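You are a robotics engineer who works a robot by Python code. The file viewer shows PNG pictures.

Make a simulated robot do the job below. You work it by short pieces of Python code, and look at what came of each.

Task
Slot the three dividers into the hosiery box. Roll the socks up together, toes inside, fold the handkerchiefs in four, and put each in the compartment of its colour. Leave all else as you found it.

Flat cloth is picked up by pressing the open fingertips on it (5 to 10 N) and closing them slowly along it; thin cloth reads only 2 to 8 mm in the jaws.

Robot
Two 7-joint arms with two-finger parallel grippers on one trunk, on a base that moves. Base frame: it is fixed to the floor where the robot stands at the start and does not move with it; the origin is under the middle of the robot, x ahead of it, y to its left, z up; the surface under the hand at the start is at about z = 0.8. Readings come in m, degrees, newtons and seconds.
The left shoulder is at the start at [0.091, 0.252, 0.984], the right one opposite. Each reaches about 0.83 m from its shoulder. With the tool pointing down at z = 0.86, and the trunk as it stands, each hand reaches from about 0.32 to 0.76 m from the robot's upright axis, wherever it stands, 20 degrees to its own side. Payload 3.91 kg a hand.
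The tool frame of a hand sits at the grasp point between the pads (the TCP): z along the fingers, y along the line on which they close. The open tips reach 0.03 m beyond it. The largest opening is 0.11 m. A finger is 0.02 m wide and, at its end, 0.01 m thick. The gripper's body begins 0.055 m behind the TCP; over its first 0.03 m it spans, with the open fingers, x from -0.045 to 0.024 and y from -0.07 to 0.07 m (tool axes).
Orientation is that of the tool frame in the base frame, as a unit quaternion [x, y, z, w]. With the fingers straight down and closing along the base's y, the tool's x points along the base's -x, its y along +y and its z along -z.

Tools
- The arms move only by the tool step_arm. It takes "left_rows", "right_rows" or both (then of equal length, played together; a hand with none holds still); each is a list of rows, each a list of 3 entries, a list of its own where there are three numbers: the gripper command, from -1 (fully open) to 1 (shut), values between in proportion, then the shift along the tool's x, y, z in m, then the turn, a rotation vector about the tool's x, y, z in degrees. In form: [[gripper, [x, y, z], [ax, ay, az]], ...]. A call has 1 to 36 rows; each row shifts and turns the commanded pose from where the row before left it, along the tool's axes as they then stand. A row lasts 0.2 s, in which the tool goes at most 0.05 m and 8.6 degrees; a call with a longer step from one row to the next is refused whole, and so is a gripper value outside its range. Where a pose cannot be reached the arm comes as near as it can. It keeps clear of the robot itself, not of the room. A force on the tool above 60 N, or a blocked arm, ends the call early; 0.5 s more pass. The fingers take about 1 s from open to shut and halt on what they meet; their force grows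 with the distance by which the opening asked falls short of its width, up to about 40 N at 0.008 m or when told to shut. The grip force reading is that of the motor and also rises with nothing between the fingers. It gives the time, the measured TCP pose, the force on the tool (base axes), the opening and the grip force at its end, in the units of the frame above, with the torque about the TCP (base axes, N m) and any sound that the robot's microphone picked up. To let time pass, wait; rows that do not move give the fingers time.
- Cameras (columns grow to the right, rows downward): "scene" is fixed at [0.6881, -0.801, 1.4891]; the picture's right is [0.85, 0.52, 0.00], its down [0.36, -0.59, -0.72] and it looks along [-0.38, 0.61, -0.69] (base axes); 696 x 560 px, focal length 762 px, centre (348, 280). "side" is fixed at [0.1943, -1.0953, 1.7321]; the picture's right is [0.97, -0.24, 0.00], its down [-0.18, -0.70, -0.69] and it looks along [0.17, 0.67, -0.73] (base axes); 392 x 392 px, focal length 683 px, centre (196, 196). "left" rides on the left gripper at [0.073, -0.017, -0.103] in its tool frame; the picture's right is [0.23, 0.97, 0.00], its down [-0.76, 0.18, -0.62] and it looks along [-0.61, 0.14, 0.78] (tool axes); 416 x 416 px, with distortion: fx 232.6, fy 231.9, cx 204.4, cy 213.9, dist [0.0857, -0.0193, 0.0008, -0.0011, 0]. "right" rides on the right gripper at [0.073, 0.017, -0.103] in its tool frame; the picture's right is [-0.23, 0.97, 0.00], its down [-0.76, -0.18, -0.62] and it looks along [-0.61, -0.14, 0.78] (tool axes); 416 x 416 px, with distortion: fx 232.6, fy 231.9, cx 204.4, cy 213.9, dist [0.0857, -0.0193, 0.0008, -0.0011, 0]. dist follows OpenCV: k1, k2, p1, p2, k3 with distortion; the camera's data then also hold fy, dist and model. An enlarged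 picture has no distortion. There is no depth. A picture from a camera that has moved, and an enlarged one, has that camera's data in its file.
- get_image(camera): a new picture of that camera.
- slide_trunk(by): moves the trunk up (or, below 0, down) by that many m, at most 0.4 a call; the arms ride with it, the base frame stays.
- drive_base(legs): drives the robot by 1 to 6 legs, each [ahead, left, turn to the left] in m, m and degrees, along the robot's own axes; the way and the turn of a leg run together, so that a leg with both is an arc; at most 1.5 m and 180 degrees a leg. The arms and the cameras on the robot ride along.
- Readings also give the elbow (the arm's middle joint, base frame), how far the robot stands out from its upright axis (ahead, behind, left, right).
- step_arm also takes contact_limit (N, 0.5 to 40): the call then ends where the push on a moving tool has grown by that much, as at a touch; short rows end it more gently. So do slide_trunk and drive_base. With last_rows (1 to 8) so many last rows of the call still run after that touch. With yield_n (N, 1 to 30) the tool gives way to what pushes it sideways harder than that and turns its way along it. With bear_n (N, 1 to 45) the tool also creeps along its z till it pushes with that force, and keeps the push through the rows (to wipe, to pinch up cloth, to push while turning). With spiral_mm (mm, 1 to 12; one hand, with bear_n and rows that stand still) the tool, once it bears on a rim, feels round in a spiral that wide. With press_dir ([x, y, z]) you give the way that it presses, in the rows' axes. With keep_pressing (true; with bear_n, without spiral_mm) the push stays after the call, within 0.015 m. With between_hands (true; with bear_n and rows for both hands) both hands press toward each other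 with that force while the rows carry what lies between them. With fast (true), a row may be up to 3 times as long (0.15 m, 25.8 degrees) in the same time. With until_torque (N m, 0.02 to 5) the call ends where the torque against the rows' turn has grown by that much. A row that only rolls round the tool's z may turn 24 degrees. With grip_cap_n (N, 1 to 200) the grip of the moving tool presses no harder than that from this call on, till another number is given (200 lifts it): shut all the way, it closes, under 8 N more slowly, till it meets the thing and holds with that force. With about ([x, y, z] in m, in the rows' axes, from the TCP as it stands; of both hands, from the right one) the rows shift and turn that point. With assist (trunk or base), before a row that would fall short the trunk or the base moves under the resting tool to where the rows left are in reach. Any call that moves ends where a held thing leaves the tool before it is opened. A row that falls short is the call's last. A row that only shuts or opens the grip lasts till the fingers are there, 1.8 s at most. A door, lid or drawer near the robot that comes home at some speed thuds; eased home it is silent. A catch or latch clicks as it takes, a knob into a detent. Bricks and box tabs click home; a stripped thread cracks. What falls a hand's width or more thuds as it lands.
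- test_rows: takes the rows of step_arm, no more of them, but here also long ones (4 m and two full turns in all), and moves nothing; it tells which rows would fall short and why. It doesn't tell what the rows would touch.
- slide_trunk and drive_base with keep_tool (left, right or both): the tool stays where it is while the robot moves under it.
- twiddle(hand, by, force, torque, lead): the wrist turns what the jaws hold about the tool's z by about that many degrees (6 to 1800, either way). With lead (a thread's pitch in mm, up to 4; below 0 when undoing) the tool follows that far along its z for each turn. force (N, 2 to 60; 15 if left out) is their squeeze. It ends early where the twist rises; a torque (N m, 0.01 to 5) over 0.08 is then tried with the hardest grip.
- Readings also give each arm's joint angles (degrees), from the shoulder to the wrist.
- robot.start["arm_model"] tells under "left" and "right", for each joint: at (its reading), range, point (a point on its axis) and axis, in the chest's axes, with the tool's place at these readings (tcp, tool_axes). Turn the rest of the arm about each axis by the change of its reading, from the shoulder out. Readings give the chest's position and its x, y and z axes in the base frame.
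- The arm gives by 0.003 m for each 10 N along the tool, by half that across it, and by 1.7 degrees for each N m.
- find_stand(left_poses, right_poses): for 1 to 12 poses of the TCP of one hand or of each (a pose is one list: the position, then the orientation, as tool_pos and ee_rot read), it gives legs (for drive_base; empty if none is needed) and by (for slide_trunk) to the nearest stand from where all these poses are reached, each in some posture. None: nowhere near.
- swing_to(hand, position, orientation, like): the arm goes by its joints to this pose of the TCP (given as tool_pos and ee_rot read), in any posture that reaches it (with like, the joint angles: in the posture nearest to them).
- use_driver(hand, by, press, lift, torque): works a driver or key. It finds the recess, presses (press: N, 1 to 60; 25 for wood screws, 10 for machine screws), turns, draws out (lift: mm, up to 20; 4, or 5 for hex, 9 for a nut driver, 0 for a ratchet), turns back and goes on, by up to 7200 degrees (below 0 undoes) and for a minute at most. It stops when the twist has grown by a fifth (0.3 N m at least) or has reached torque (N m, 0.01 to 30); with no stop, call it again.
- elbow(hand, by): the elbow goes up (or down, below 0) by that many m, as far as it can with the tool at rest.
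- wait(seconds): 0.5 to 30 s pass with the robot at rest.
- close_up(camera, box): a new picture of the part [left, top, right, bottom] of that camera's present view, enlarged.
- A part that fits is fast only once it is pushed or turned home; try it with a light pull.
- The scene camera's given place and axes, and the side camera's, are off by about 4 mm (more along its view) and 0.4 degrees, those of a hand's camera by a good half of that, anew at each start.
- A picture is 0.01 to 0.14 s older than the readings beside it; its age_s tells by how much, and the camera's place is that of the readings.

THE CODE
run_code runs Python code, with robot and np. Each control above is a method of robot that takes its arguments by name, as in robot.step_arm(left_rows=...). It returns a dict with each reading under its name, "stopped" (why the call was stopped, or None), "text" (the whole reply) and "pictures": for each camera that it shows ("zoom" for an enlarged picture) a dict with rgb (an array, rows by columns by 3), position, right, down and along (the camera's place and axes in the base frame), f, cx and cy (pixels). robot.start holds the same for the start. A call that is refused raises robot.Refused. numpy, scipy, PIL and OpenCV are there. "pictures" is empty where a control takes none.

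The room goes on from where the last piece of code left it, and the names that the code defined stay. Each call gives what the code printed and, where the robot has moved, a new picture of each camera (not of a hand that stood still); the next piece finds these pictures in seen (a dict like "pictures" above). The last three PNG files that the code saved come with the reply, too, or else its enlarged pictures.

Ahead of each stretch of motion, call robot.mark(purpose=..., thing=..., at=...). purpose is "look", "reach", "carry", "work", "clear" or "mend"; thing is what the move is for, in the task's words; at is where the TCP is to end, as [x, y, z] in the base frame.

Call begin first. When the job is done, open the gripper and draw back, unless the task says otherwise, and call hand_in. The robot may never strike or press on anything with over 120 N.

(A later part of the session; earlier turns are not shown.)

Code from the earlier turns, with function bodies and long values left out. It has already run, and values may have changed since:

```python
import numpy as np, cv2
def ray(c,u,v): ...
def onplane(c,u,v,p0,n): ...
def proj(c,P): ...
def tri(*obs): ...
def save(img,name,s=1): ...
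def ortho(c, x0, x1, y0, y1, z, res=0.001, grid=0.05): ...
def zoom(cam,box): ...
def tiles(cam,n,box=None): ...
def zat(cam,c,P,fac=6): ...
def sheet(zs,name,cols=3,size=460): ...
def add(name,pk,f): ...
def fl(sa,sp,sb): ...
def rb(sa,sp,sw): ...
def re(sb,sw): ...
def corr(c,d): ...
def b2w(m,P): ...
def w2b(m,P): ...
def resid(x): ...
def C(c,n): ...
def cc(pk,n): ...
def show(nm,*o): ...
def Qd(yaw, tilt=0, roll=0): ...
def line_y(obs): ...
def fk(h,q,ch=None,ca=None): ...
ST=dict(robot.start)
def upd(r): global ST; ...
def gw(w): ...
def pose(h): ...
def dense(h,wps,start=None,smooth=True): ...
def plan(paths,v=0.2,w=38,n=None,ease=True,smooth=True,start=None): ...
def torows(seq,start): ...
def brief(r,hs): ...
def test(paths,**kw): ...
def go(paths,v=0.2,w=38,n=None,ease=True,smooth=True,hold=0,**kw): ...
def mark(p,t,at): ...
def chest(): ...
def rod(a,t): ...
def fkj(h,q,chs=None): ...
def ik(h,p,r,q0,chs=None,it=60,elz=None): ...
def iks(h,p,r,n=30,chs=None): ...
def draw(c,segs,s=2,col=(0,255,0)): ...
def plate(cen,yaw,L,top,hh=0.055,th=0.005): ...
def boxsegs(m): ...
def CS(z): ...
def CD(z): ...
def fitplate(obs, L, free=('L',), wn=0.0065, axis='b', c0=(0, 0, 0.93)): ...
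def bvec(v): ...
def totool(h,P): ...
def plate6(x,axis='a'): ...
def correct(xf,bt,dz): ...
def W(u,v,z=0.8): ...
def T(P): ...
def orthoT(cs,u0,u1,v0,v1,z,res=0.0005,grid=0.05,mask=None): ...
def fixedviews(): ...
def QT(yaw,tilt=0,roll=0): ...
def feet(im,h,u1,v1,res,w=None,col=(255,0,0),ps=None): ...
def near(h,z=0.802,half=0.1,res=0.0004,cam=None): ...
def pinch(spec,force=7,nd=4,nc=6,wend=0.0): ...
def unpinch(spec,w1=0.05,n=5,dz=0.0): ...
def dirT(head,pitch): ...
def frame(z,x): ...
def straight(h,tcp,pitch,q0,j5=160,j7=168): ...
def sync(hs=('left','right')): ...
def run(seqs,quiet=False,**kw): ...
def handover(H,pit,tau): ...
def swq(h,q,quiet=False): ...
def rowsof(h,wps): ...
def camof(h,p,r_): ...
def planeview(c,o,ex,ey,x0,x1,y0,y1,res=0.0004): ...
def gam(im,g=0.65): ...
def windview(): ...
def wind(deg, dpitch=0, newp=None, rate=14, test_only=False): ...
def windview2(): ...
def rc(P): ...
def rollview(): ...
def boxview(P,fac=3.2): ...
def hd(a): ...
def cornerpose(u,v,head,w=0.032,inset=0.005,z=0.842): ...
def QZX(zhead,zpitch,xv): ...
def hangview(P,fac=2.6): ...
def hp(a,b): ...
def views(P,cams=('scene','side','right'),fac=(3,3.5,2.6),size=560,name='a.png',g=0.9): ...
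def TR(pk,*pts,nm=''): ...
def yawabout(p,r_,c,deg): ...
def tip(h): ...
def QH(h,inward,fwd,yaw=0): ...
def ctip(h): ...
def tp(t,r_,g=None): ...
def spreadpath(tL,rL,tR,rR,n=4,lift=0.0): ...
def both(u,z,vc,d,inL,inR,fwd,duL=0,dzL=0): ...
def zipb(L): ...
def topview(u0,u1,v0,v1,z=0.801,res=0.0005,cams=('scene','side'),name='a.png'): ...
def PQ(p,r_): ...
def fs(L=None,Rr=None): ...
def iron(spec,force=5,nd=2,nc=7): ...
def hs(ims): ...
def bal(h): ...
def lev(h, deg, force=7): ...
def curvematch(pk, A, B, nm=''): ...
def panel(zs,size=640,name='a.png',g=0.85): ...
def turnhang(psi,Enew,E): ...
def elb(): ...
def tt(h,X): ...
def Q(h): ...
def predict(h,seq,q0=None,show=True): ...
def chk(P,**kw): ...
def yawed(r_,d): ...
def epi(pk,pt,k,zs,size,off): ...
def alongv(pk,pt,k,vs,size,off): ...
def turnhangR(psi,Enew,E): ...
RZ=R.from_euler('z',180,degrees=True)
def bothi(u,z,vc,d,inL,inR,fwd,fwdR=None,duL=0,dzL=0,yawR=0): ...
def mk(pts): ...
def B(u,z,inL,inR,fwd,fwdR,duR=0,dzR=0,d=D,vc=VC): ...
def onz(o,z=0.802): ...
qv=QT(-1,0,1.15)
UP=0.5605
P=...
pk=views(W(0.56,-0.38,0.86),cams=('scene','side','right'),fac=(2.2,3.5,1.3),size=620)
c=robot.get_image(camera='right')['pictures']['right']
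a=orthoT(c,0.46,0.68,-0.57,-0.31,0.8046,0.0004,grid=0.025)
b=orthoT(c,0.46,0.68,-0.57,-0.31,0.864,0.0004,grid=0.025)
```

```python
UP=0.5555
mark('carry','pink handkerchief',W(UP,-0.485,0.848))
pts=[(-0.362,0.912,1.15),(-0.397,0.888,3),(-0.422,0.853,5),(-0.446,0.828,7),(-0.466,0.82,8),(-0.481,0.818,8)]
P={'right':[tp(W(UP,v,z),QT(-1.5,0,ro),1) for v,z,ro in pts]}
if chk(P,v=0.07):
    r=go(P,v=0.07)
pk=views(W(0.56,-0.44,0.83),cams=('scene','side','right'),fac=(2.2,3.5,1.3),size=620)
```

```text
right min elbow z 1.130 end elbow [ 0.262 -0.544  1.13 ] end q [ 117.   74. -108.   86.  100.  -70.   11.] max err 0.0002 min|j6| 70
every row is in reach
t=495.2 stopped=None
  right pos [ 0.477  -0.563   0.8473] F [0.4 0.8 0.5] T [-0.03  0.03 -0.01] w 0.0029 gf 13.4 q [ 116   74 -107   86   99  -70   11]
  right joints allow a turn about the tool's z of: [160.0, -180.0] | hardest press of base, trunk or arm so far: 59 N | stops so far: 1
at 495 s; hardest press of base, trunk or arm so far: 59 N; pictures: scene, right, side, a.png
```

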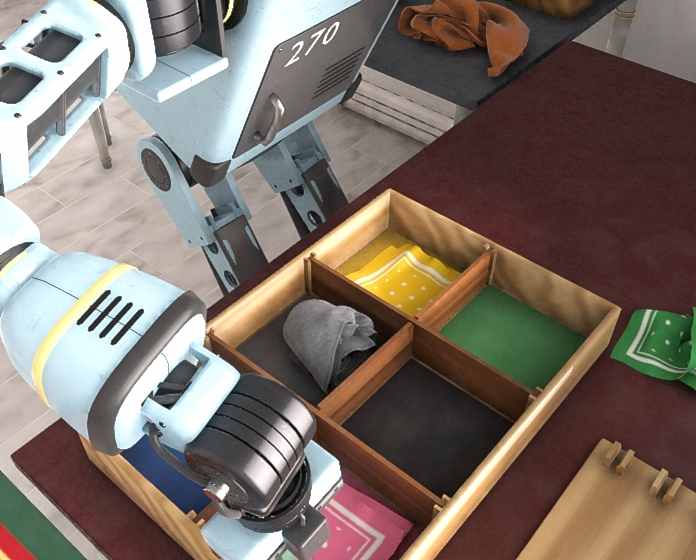

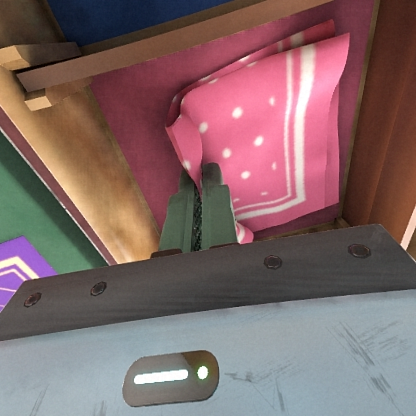

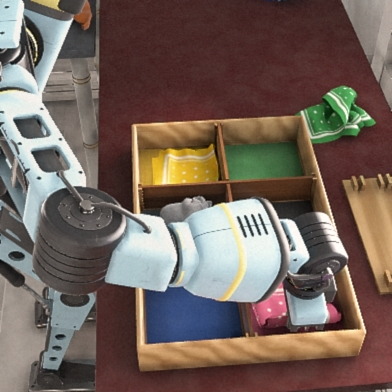

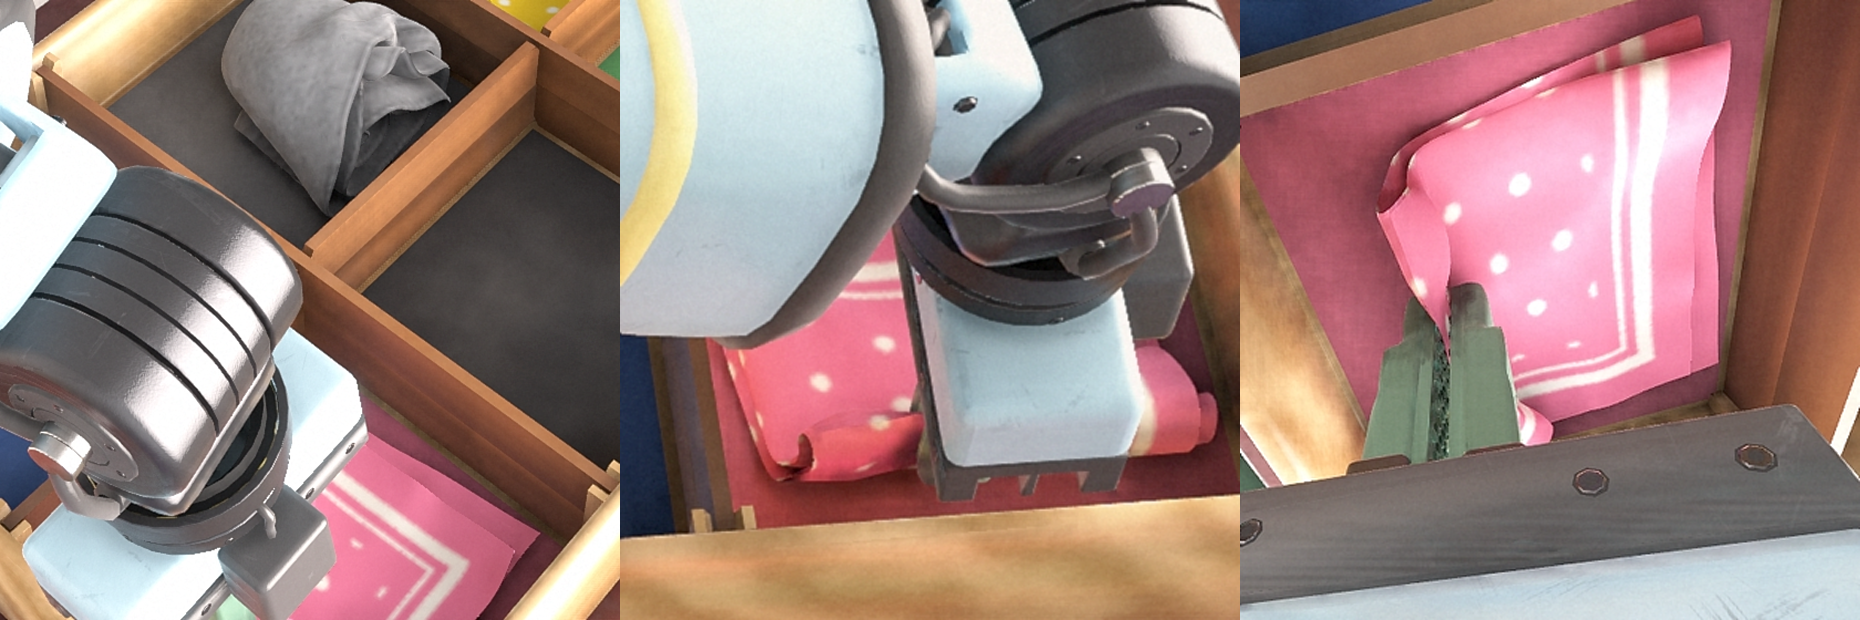

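```python
mark('clear','pink handkerchief',W(UP,-0.47,0.96))
q=lambda ro:QT(-1.5,0,ro)
S=[tp(W(UP,-0.4825,0.8185),q(8),gw(0.016)),tp(W(UP,-0.484,0.82),q(7),gw(0.018)),tp(W(UP,-0.486,0.826),q(5.5),gw(0.018)),tp(W(UP,-0.489,0.835),q(4),gw(0.018)),tp(W(UP,-0.492,0.847),q(3),gw(0.018)),tp(W(UP,-0.494,0.862),q(2),gw(0.018)),tp(W(UP,-0.494,0.88),q(1),gw(0.018)),tp(W(UP,-0.49,0.90),q(1),gw(0.018)),tp(W(UP,-0.48,0.92),q(1),gw(0.018)),tp(W(UP,-0.472,0.93),q(1),gw(0.018))]
r=run({'right':S})
zs=[zoom('right',[60,0,360,260]),zoom('left',[110,90,300,230])]
pk2=panel(zs,700,'b.png')
```

```text
t=497.5 stopped=None
  right pos [ 0.4795 -0.5502  0.9594] F [ 0.   0.2 -0.1] T [-0.02  0.   -0.01] w 0.0178 gf 0.2 q [ 130   75 -104   94   94  -88   20]
  right joints allow a turn about the tool's z of: [150.0, -190.0] | hardest press of base, trunk or arm so far: 59 N | stops so far: 1
at 498 s; hardest press of base, trunk or arm so far: 59 N; pictures: scene, right, side, b.png
```

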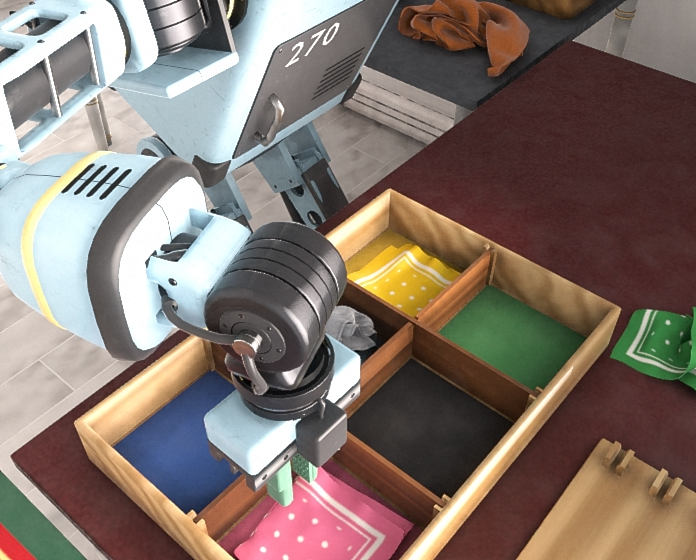

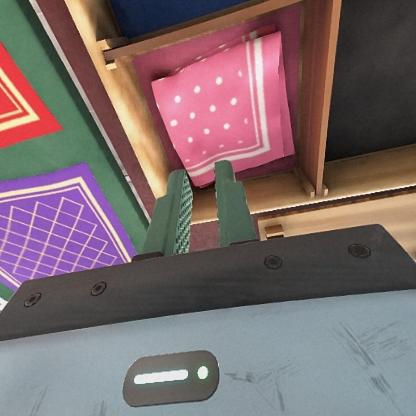

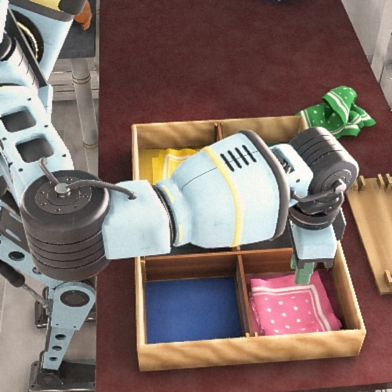

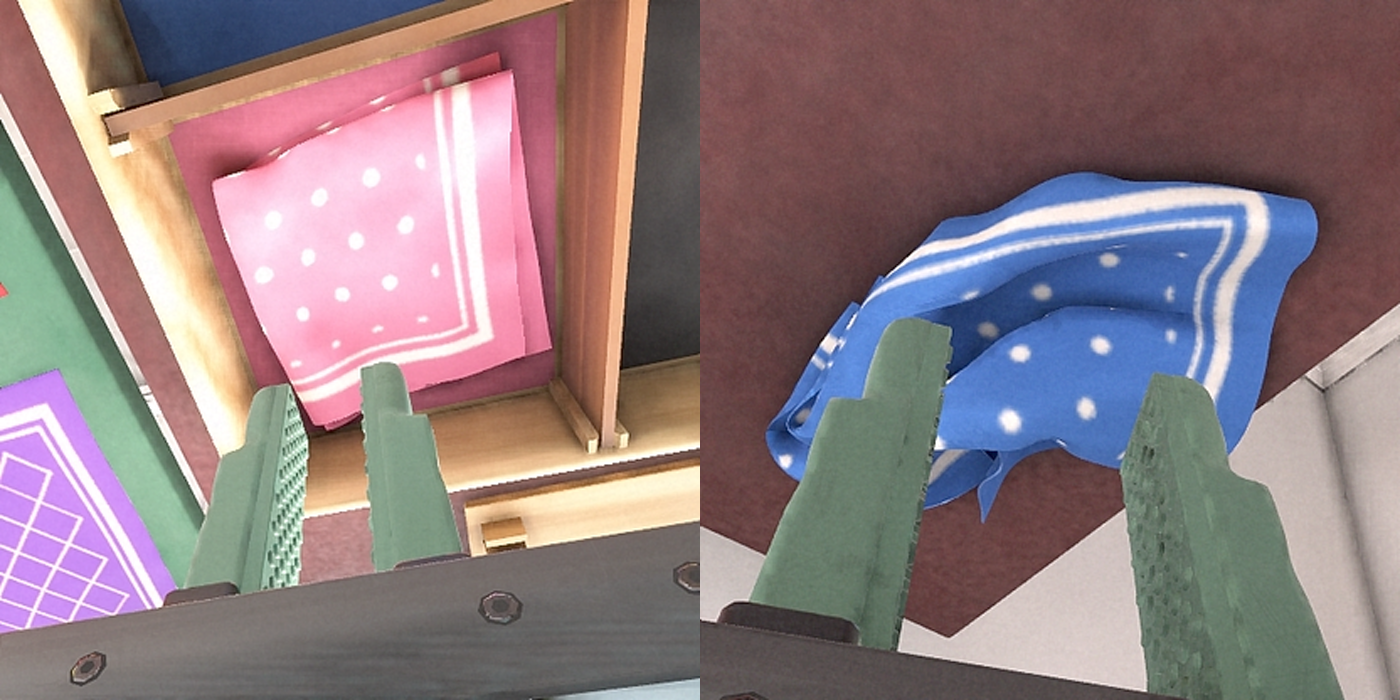

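```python
zs=[zoom('left',[220,100,295,175]),zoom('left',[160,160,235,235]),CD(zoom('side',[235,0,305,40]))]
pk3=panel(zs[:2],800,'a.png')
save(gam(cv2.resize(zs[2]['rgb'],None,fx=2,fy=2),0.8),'b.png')
c=zs[0];print(T(c['position']),T(tip('left')))
LB1=robot.get_image(camera='left')['pictures']['left'];LBz=zoom('left',[110,90,300,230]);LBzs=zs
```

```text
[0.5472 0.4343 1.0354] [0.6289 0.4914 0.9208]
at 498 s; hardest press of base, trunk or arm so far: 59 N; pictures: a.png, b.png
```

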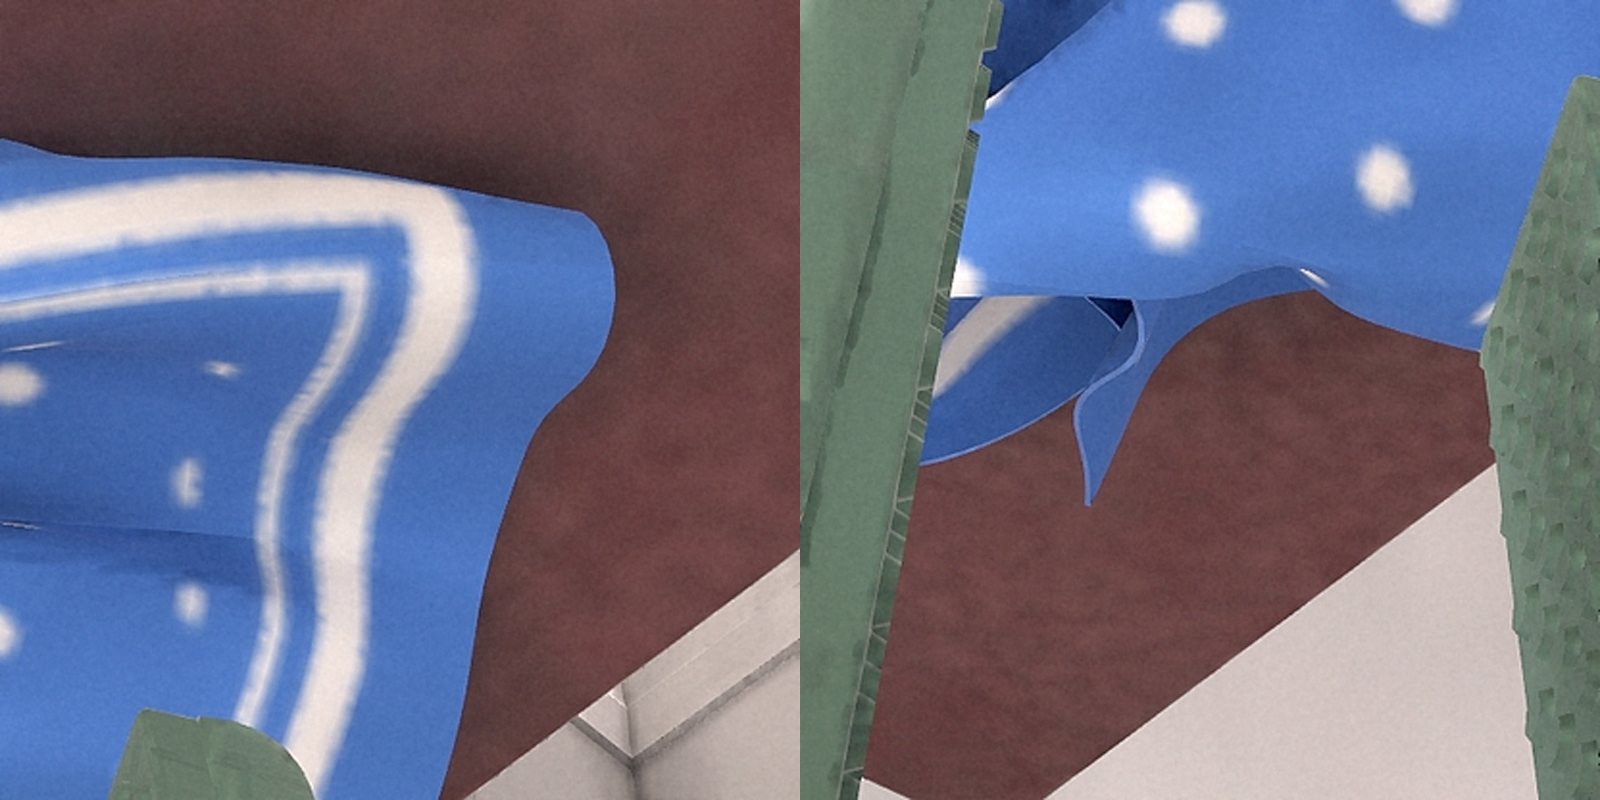

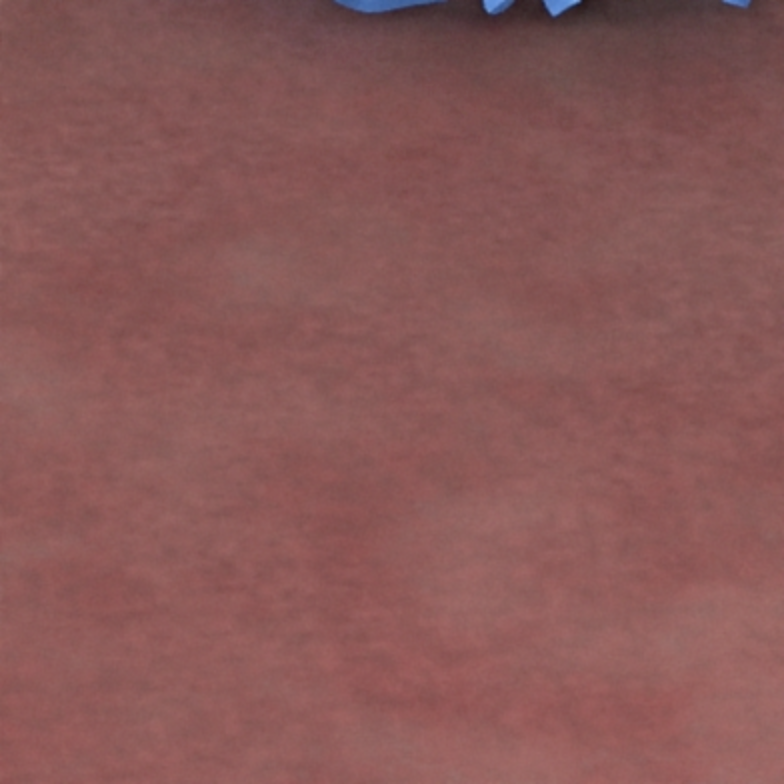

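```python
mark('reach','blue handkerchief',W(0.68,0.55,0.92))
P={'left':[tp(W(0.675,0.565,0.895),QT(5,10,0),gw(0.045))]}
if chk(P,v=0.12):
    r=go(P,v=0.12)
LB2=robot.get_image(camera='left')['pictures']['left'];LBz2=zoom('left',[60,20,330,250])
pkb=panel([LBz,LBz2],760,'a.png')
print(T(LB2['position']))
```

```text
left min elbow z 1.110 end elbow [0.329 0.548 1.11 ] end q [107.  61. -78.  64.  83. -81.   8.] max err 0.0002 min|j6| 81
every row is in reach
t=499.1 stopped=None
  left pos [0.7462 0.4573 0.9238] F [0.7 0.  0.3] T [0.01 0.11 0.  ] w 0.0454 gf 0.0 q [106  61 -76  65  82 -81   8]
  left joints allow a turn about the tool's z of: [180.0, -160.0] | hardest press of base, trunk or arm so far: 59 N | stops so far: 1
[0.5818 0.539  1.0116]
at 499 s; hardest press of base, trunk or arm so far: 59 N; pictures: scene, left, side, a.png
```

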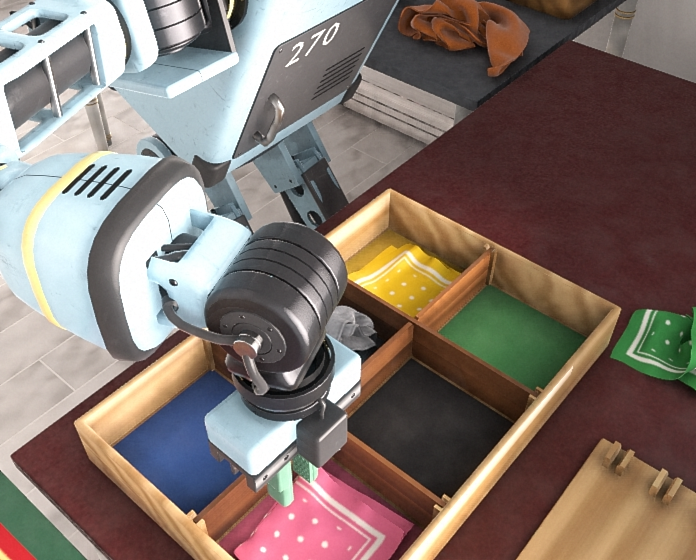

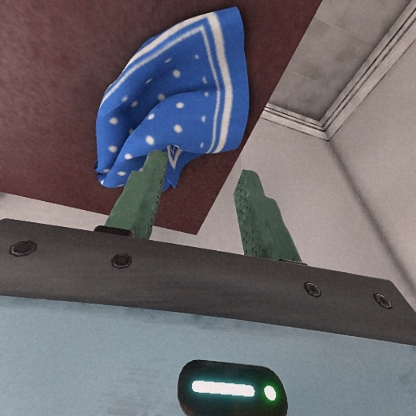

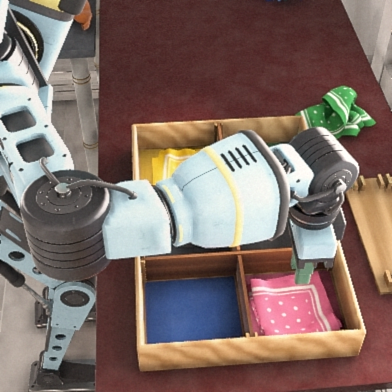

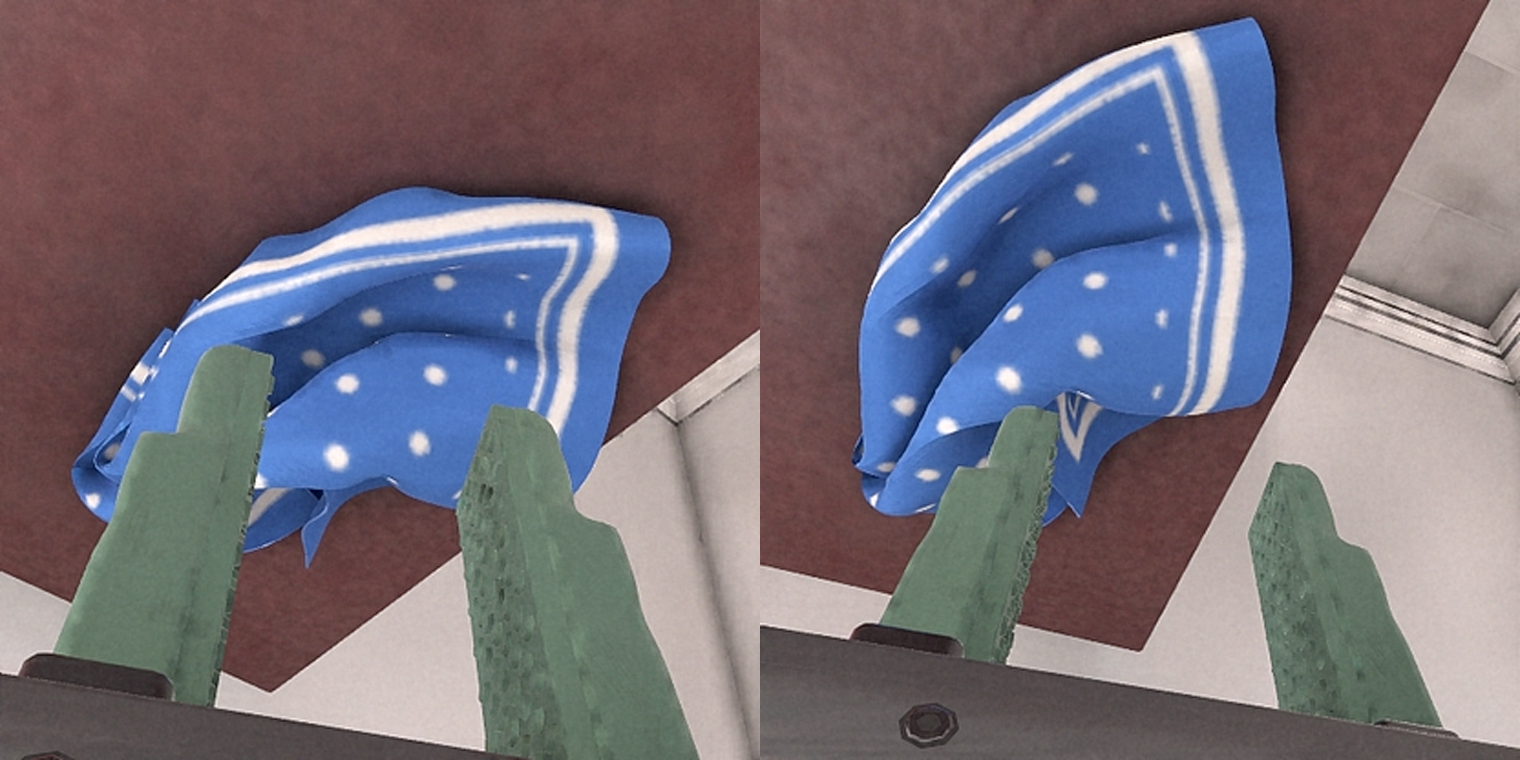

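```python
pk=pkb
A=TR(pk,(308,568),(1080,517),nm='far corner')
TR(pk,(577,239),(1160,68),nm='inner stripe corner')
TR(pk,(610,210),(1192,32),nm='outer stripe corner')
TR(pk,(660,218),(1255,19),nm='edge crest')
for a,b in [((444,283),(1085,194)),((371,317),(1043,259)),((434,375),(1094,281)),((346,384),(1013,313)),((418,442),(1088,345)),((336,457),(1008,379)),((510,319),(1165,211)),((511,364),(1170,249)),((523,277),(1143,149)),((270,692),(1143,651))]: TR(pk,a,b)
zs=[zoom('left',[135,130,205,200]),zoom('left',[180,0,260,80])]
pk3=panel(zs,760,'b.png')
```

```text
far corner [0.7549 0.5544 0.8263] [0.0001, 0.0001]
inner stripe corner [0.6201 0.5418 0.814 ] [0.0003, 0.0003]
outer stripe corner [0.6128 0.5472 0.8041] [0.0001, 0.0001]
edge crest [0.6067 0.5607 0.8003] [0.0006, 0.0006]
 [0.6576 0.5305 0.7988] [0.0003, 0.0003]
 [0.6804 0.5221 0.797 ] [0.0002, 0.0002]
 [0.6714 0.5388 0.8193] [0.0002, 0.0002]
 [0.6848 0.5189 0.8264] [0.0004, 0.0004]
 [0.681  0.5414 0.8371] [0.0002, 0.0002]
 [0.6924 0.5227 0.8471] [0.0002, 0.0002]
 [0.6552 0.5538 0.7966] [0.0003, 0.0003]
 [0.6594 0.5573 0.8107] [0.0002, 0.0002]
 [0.6396 0.5429 0.8055] [0.0003, 0.0003]
 [0.8776 0.6133 0.7878] [0.0002, 0.0002]
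at 499 s; hardest press of base, trunk or arm so far: 59 N; pictures: b.png
```

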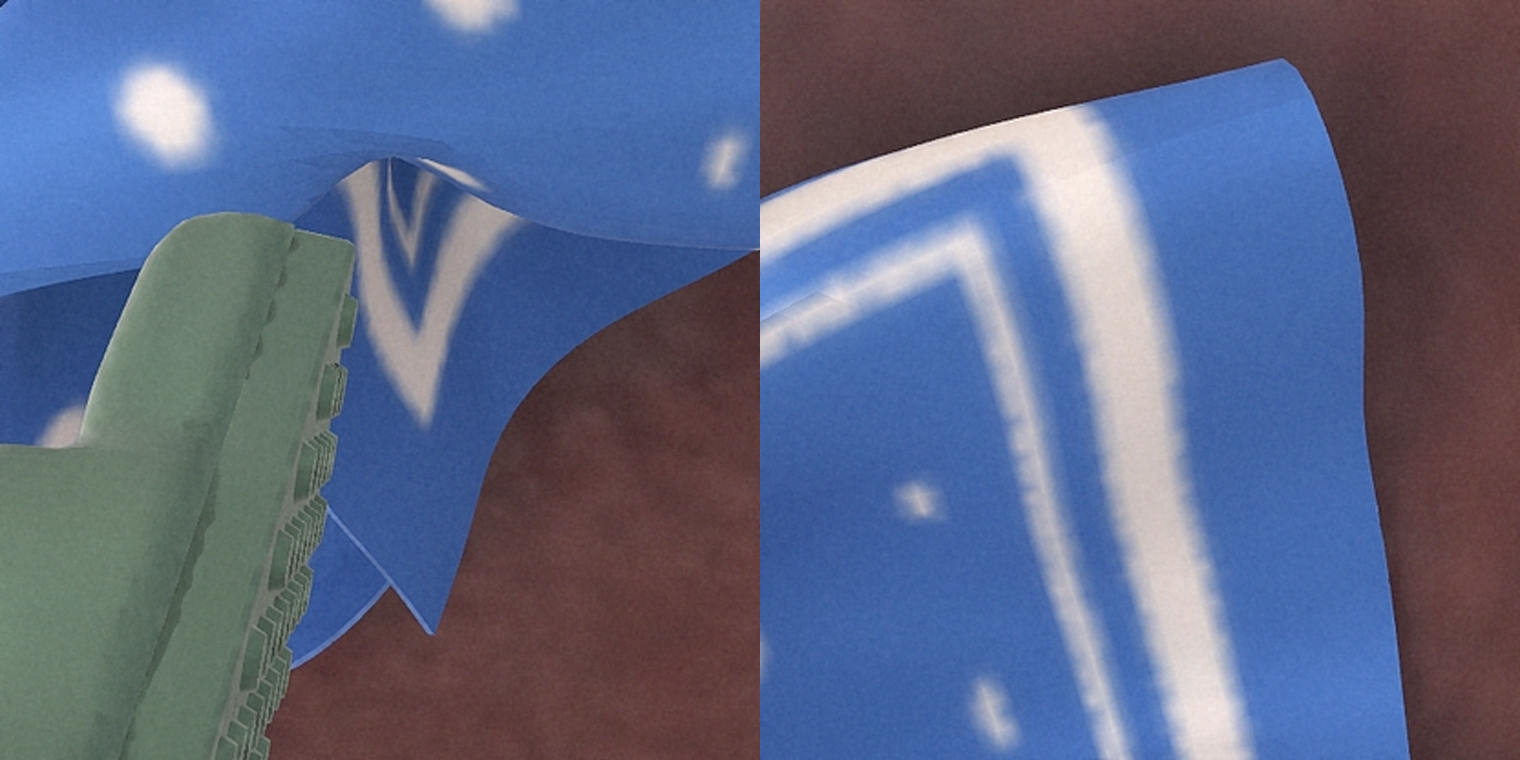

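```python
Z2=zs[0]
pk=panel([LBzs[1],Z2],800,'a.png')
```

```text
at 499 s; hardest press of base, trunk or arm so far: 59 N; pictures: a.png
```

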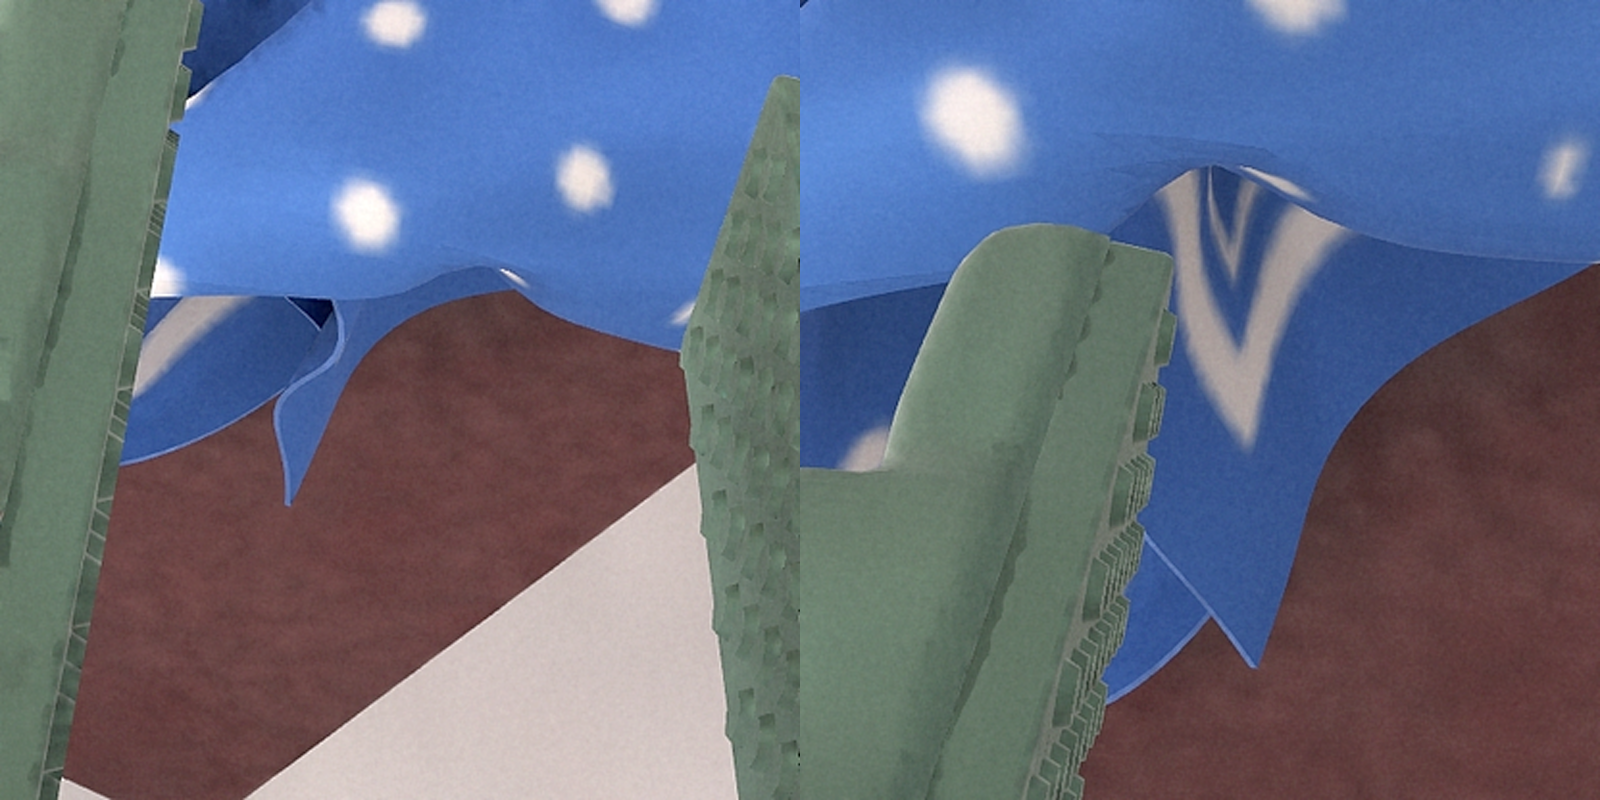

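```python
A=TR(pk,(289,505),(1256,667),nm='tip')
up1=[(289,505),(285,470),(278,440),(275,415),(283,393),(305,378),(332,362),(342,340),(340,318),(332,301)]
lo1=[(289,505),(310,465),(332,420),(350,380),(370,350),(400,325),(440,303),(480,293),(515,290)]
U=curvematch(pk,[(1230,637),(1200,602),(1170,566),(1146,537)],up1,'up')
Lo=curvematch(pk,[(1275,610),(1295,545),(1315,480),(1345,425),(1400,372),(1470,328),(1540,293)],lo1,'low')
arc=curvematch(pk,[(1205,622),(1160,668),(1112,702)],[(300,378),(275,400),(230,428),(180,450),(125,464)],'arc')
```

```text
tip [0.7558 0.5547 0.8254] [0.0, 0.0]
up (1230, 637) [287. 486.] [0.751 0.551 0.827] 0.0
up (1200, 602) [284. 465.] [0.746 0.548 0.829] 0.0
up (1170, 566) [278. 440.] [0.743 0.544 0.83 ] 0.0
up (1146, 537) [276. 422.] [0.739 0.542 0.831] 0.0
low (1275, 610) [310. 465.] [0.753 0.555 0.82 ] 0.0
low (1295, 545) [332. 420.] [0.749 0.556 0.815] 0.0
low (1315, 480) [353. 375.] [0.746 0.556 0.809] 0.0
low (1345, 425) [382. 340.] [0.742 0.558 0.804] 0.0
low (1400, 372) [427. 310.] [0.738 0.562 0.799] 0.0
low (1470, 328) [483. 293.] [0.733 0.567 0.796] 0.0
low (1540, 293) [515. 290.] [0.733 0.573 0.79 ] 0.0014
arc (1205, 622) [218. 434.] [0.769 0.55  0.806] 0.0001
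arc (1160, 668) [166. 454.] [0.778 0.547 0.806] 0.0
arc (1112, 702) [125. 464.] [0.782 0.543 0.808] 0.0004
at 499 s; hardest press of base, trunk or arm so far: 59 N; pictures: none, as the robot has not moved
```

```python
for tl in (0,5,10,15,20):
    qq=QT(32,tl,0);w_=tp(W(0.741,0.546,0.82),qq)
    print(tl,test({'left':[w_]})[:330]);
    o=predict('left',plan({'left':[w_]})['left'])
print(robot.start.keys()); print({k:ST[k] for k in ST if 'stand' in k or 'out' in k or 'chest' in k})
```

```text
0 left hand would fall short: row 1 (row 1: the arm is stretched; short by 0.023 m and 6.0 degrees; the last pose is in reach with the trunk moved by -0.1 m; with assist the robot looks for a place from which the rows are in reach)
left min elbow z 1.088 end elbow [0.447 0.402 1.088] end q [105.  35. -79.  23.  82. -82.  19.] max err 0.0208 min|j6| 82
5 left hand would fall short: row 1 (row 1: the arm is stretched; short by 0.005 m and 1.0 degrees; the last pose is in reach with the trunk moved by -0.05 m; with assist the robot looks for a place from which the rows are in reach)
left min elbow z 1.085 end elbow [0.439 0.417 1.085] end q [106.  27. -78.   7.  81. -77.  11.] max err 0.0035 min|j6| 77
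10 every row is in reach
left min elbow z 1.078 end elbow [0.409 0.465 1.078] end q [103.  40. -78.  35.  77. -74.  27.] max err 0.0001 min|j6| 74
15 every row is in reach
left min elbow z 1.075 end elbow [0.388 0.49  1.075] end q [101.  46. -79.  47.  74. -70.  35.] max err 0.0001 min|j6| 70
20 every row is in reach
left min elbow z 1.074 end elbow [0.372 0.506 1.074] end q [100.  50. -80.  56.  69. -66.  41.] max err 0.0001 min|j6| 66
dict_keys(['stopped', 'text', 'time_s', 'left_tool_pos', 'left_ee_rot', 'left_force', 'left_wrist_torque', 'left_grip_width', 'left_finger_force', 'left_joint angles', 'left_elbow', 'right_tool_pos', 'right_ee_rot', 'right_force', 'right_wrist_torque', 'right_grip_width', 'right_finger_force', 'right_joint angles', 'right_elbow', 'trunk travel left (down, up)', 'robot x, y, heading', 'stands out', 'chest position', 'chest axes', 'pictures', 'arm_model'])
{'stands out': [0.63, 0.29, 0.6, 0.63], 'chest position': [0.1269, 0.0006, 1.1459], 'chest axes': [[0.8831, -0.1323, -0.4502], [0.1482, 0.989, 0.0], [0.4453, -0.0667, 0.8929]], "right joints allow a turn about the tool's z of": [150.0, -190.0], "left joints allow a turn about the tool's z of": [180.0, -160.0], 'left hand out of reach, approached as far as the arm can': 'row 7 (row 7: joint 4 at its end (1 is at the shoulder); short by 0.013 m and 0.0 degrees)'}
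at 499 s; hardest press of base, trunk or arm so far: 59 N; pictures: scene, side
```

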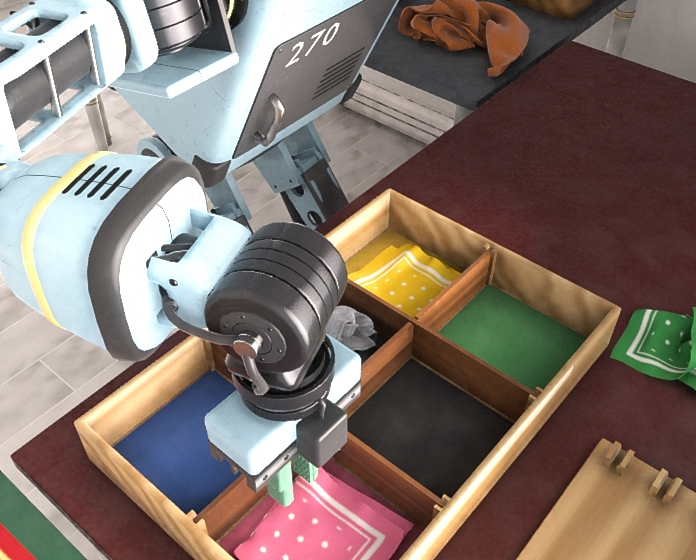

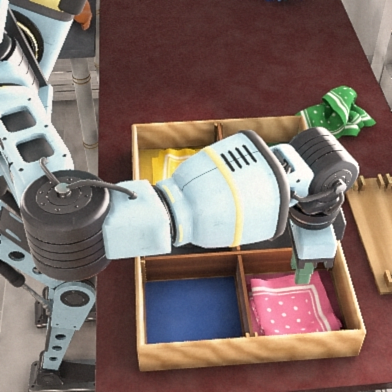

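```python
qg=QT(32,10,0)
def lp(u,v,z,inL,fwd): return tp(W(u,v,z),QH('left',inL,fwd)*RZ)
Pt={'left':[tp(W(0.741,0.546,0.82),qg),tp(W(0.65,0.45,1.0),QT(55,0,0)),lp(0.55,0.25,1.10,0,0),lp(0.61,0.255,1.04,-5,0),lp(0.435,0.255,0.868,-5,-12),lp(0.583,0.27,0.815,-5,-25)]}
print(chk(Pt))
sq=plan(Pt);o=predict('left',sq['left'],show=False)
for x in o[::4]: print(np.round(x[0]),np.round(x[2],3),round(x[1],4))
mark('reach','blue handkerchief',W(0.737,0.544,0.85))
zax=qg.apply([0,0,1])
P={'left':[tp(W(0.741,0.546,0.82)-0.048*zax,qg,gw(0.026))]}
r=go(P,v=0.1)
LBz3=zoom('left',[150,100,260,210])
pk=panel([Z2,LBz3],800,'a.png')
```

```text
left min elbow z 1.067 end elbow [0.429 0.429 1.067] end q [ 103.   33.  -89.   74.   93. -103.  131.] max err 0.0001 min|j6| 74
every row is in reach
True
[105.  58. -77.  61.  81. -80.  10.] [0.339 0.54  1.103] 0.0
[103.  40. -79.  35.  78. -75.  29.] [0.41  0.464 1.079] 0.0
[113.  52. -76.  67.  81. -97.  62.] [0.369 0.518 1.128] 0.0
[ 120.   54.  -71.   92.   93. -111.  107.] [0.361 0.524 1.158] 0.0
[ 128.   44.  -72.  103.  104. -113.  152.] [0.394 0.485 1.194] 0.0
[ 118.   43.  -79.  100.   93. -107.  148.] [0.407 0.476 1.149] 0.0
[106.  53. -85. 126.  91. -99. 163.] [0.362 0.52  1.096] 0.0
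[ 102.   42.  -88.   96.   93. -100.  143.] [0.401 0.473 1.07 ] 0.0
t=500.7 stopped=None
  left pos [0.801  0.424  0.8965] F [ 0.4 -0.1  0.4] T [0.01 0.07 0.01] w 0.0274 gf 0.0 q [107  45 -79  45  77 -79  32]
  left joints allow a turn about the tool's z of: [200.0, -140.0] | hardest press of base, trunk or arm so far: 59 N | stops so far: 1
at 501 s; hardest press of base, trunk or arm so far: 59 N; pictures: scene, left, side, a.png
```

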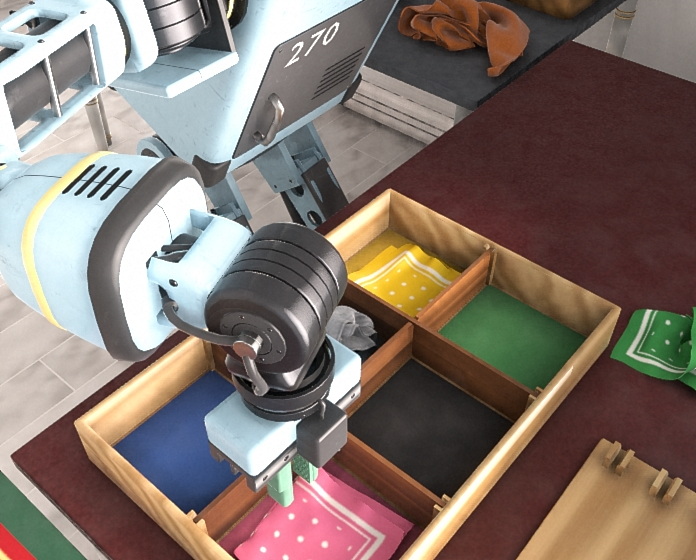

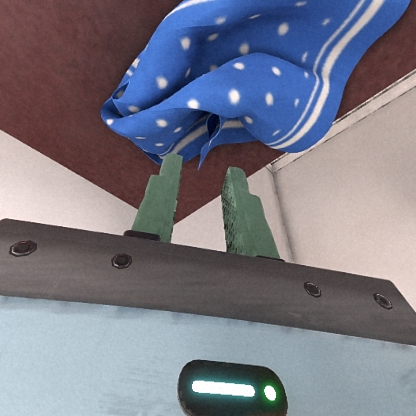

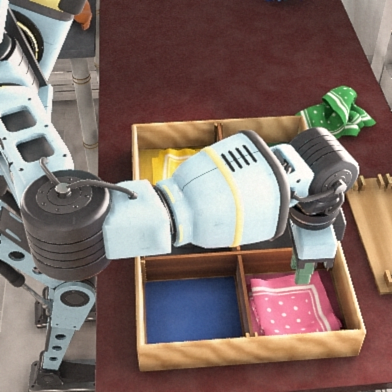

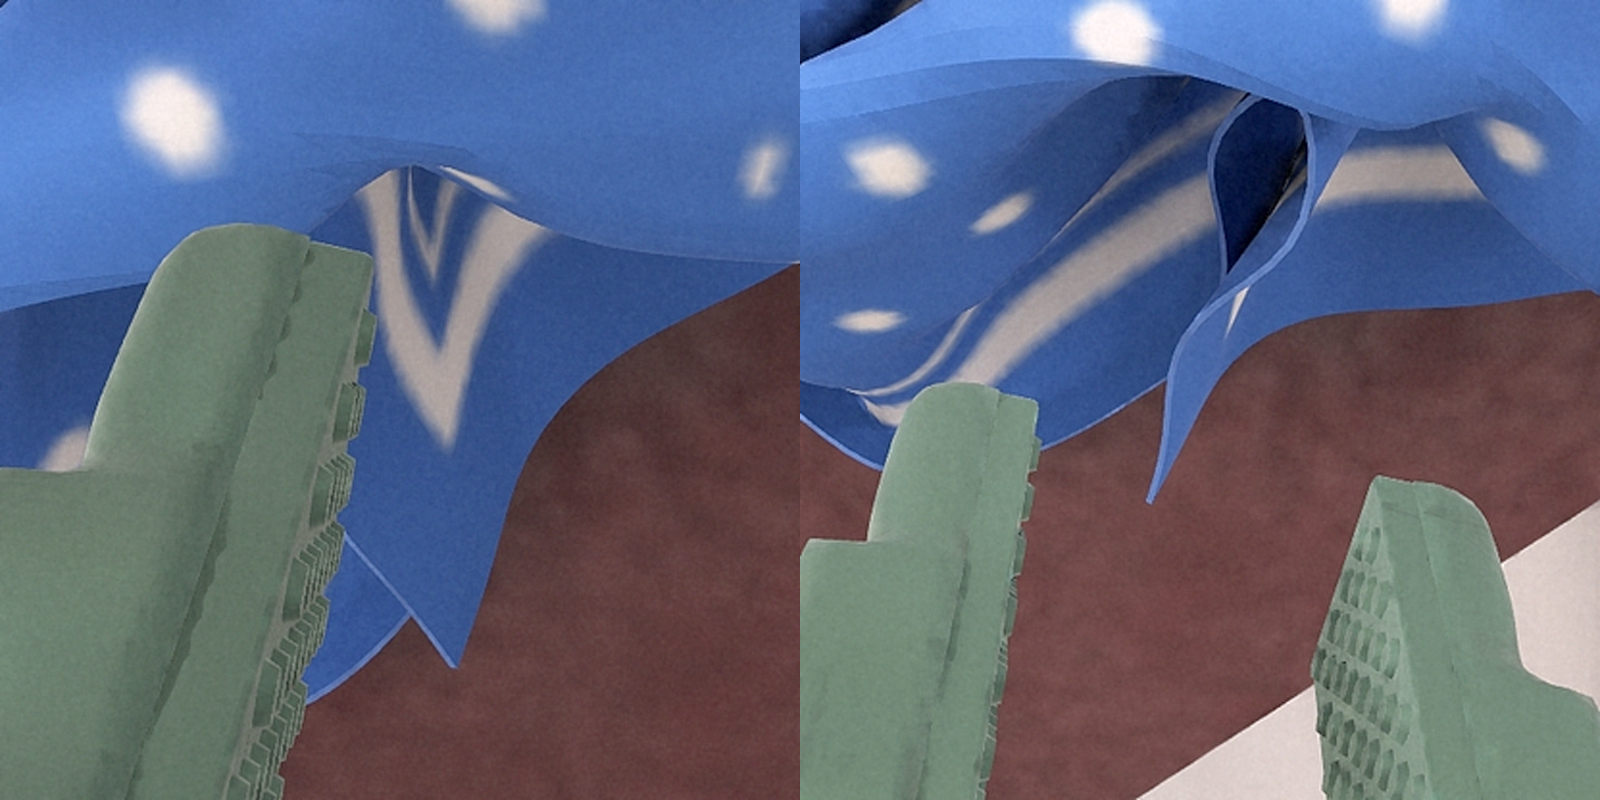

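```python
pk13=panel([LBzs[1],LBz3],800,'c.png')
X,e=tri(pk(456,667),pk(1150,502));print('2-3',T(X),e,tt('left',X))
X,e=tri(pk13(289,505),pk13(1150,502));print('1-3',T(X),e,tt('left',X))
X,e=tri(pk13(289,505),pk(456,667),pk(1150,502));print('all',T(X),e,tt('left',X))
X,e=tri(pk(447,450),pk(1229,338));print('stripe',T(X),e,tt('left',X))
up3=[(1150,502),(1163,455),(1170,400),(1177,355),(1200,315),(1240,282),(1280,255),(1303,215),(1312,160),(1303,115)]
lo3=[(1150,502),(1180,455),(1205,405),(1235,360),(1280,330),(1340,314),(1420,309),(1500,303),(1590,291)]
U=curvematch(pk,[(430,637),(400,602),(370,566),(346,537)],up3,'up')
Lo=curvematch(pk,[(475,610),(495,545),(515,480),(545,425),(600,372),(670,328)],lo3,'low')
for X in U+Lo: print(np.round(tt('left',X),4))
U2=curvematch(pk13,[(283,393),(305,378),(332,362),(342,340),(340,318)],up3,'up13')
for X in U2: print(np.round(tt('left',X),4))
ar=curvematch(pk13,[(320,328),(305,312),(288,298)],[(1226,270),(1219,215),(1211,165),(1222,122),(1255,95)],'ret')
ar+=curvematch(pk13,[(270,404),(230,428),(180,450)],[(1165,382),(1110,415),(1045,445),(960,475),(880,468)],'arc')
for X in ar: print(np.round(tt('left',X),4))
```

```text
2-3 [0.7558 0.555  0.8261] [0.0006, 0.0006] [-0.0188 -0.0013  0.0748]
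1-3 [0.7581 0.5564 0.8233] [0.0004, 0.0004] [-0.021  -0.0013  0.0781]
all [0.7562 0.555  0.8254] [0.0003, 0.0004, 0.0008] [-0.0191 -0.0015  0.0755]
stripe [0.7378 0.5491 0.8181] [0.0007, 0.0007] [0.0007 0.0033 0.0795]
up (430, 637) [1161.  463.] [0.75  0.551 0.828] 0.0
up (400, 602) [1166.  428.] [0.746 0.548 0.83 ] 0.0
up (370, 566) [1171.  391.] [0.741 0.544 0.831] 0.0
up (346, 537) [1176.  362.] [0.738 0.542 0.832] 0.0
low (475, 610) [1180.  455.] [0.751 0.555 0.822] 0.0001
low (495, 545) [1203.  409.] [0.748 0.556 0.816] 0.0
low (515, 480) [1230.  368.] [0.745 0.556 0.81 ] 0.0001
low (545, 425) [1272.  335.] [0.739 0.557 0.808] 0.0
low (600, 372) [1340.  314.] [0.731 0.561 0.808] 0.0
low (670, 328) [1450.  307.] [0.719 0.564 0.817] 0.0
[-0.0127 -0.0014  0.0714]
[-0.0072 -0.0019  0.0689]
[-0.002  -0.0025  0.0667]
[ 0.002  -0.0029  0.0649]
[-0.0145  0.0011  0.0782]
[-0.0111  0.0031  0.0841]
[-0.0073  0.0055  0.0889]
[-0.0029  0.0095  0.0902]
[0.0017 0.0164 0.0894]
[0.0088 0.0263 0.0798]
up13 (283, 393) [1309.  145.] [0.701 0.521 0.868] 0.0
up13 (305, 378) [1177.  355.] [0.747 0.55  0.813] 0.0
up13 (332, 362) [1171.  391.] [0.763 0.563 0.789] 0.0
up13 (342, 340) [1173.  383.] [0.767 0.567 0.779] 0.0
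up13 (340, 318) [1179.  352.] [0.762 0.563 0.781] 0.0
[ 0.0378 -0.0008  0.0227]
[-0.0062 -0.0012  0.0862]
[-0.0225  0.0014  0.1133]
[-0.0262  0.0023  0.1242]
[-0.0201  0.0018  0.1207]
ret (320, 328) [1225.  263.] [0.731 0.542 0.821] 0.0
ret (305, 312) [1220.  226.] [0.727 0.537 0.824] 0.0
ret (288, 298) [1215.  188.] [0.723 0.532 0.829] 0.0
arc (270, 404) [1112.  414.] [0.765 0.555 0.801] 0.0
arc (230, 428) [1067.  435.] [0.77  0.552 0.803] 0.0
arc (180, 450) [1010.  458.] [0.778 0.549 0.804] 0.0
[0.0096 0.0006 0.0751]
[ 0.0147 -0.0012  0.0707]
[ 0.0199 -0.0031  0.0655]
[-0.022  -0.0063  0.1012]
[-0.0254 -0.0115  0.0993]
[-0.0301 -0.0182  0.0993]
at 501 s; hardest press of base, trunk or arm so far: 59 N; pictures: c.png
```

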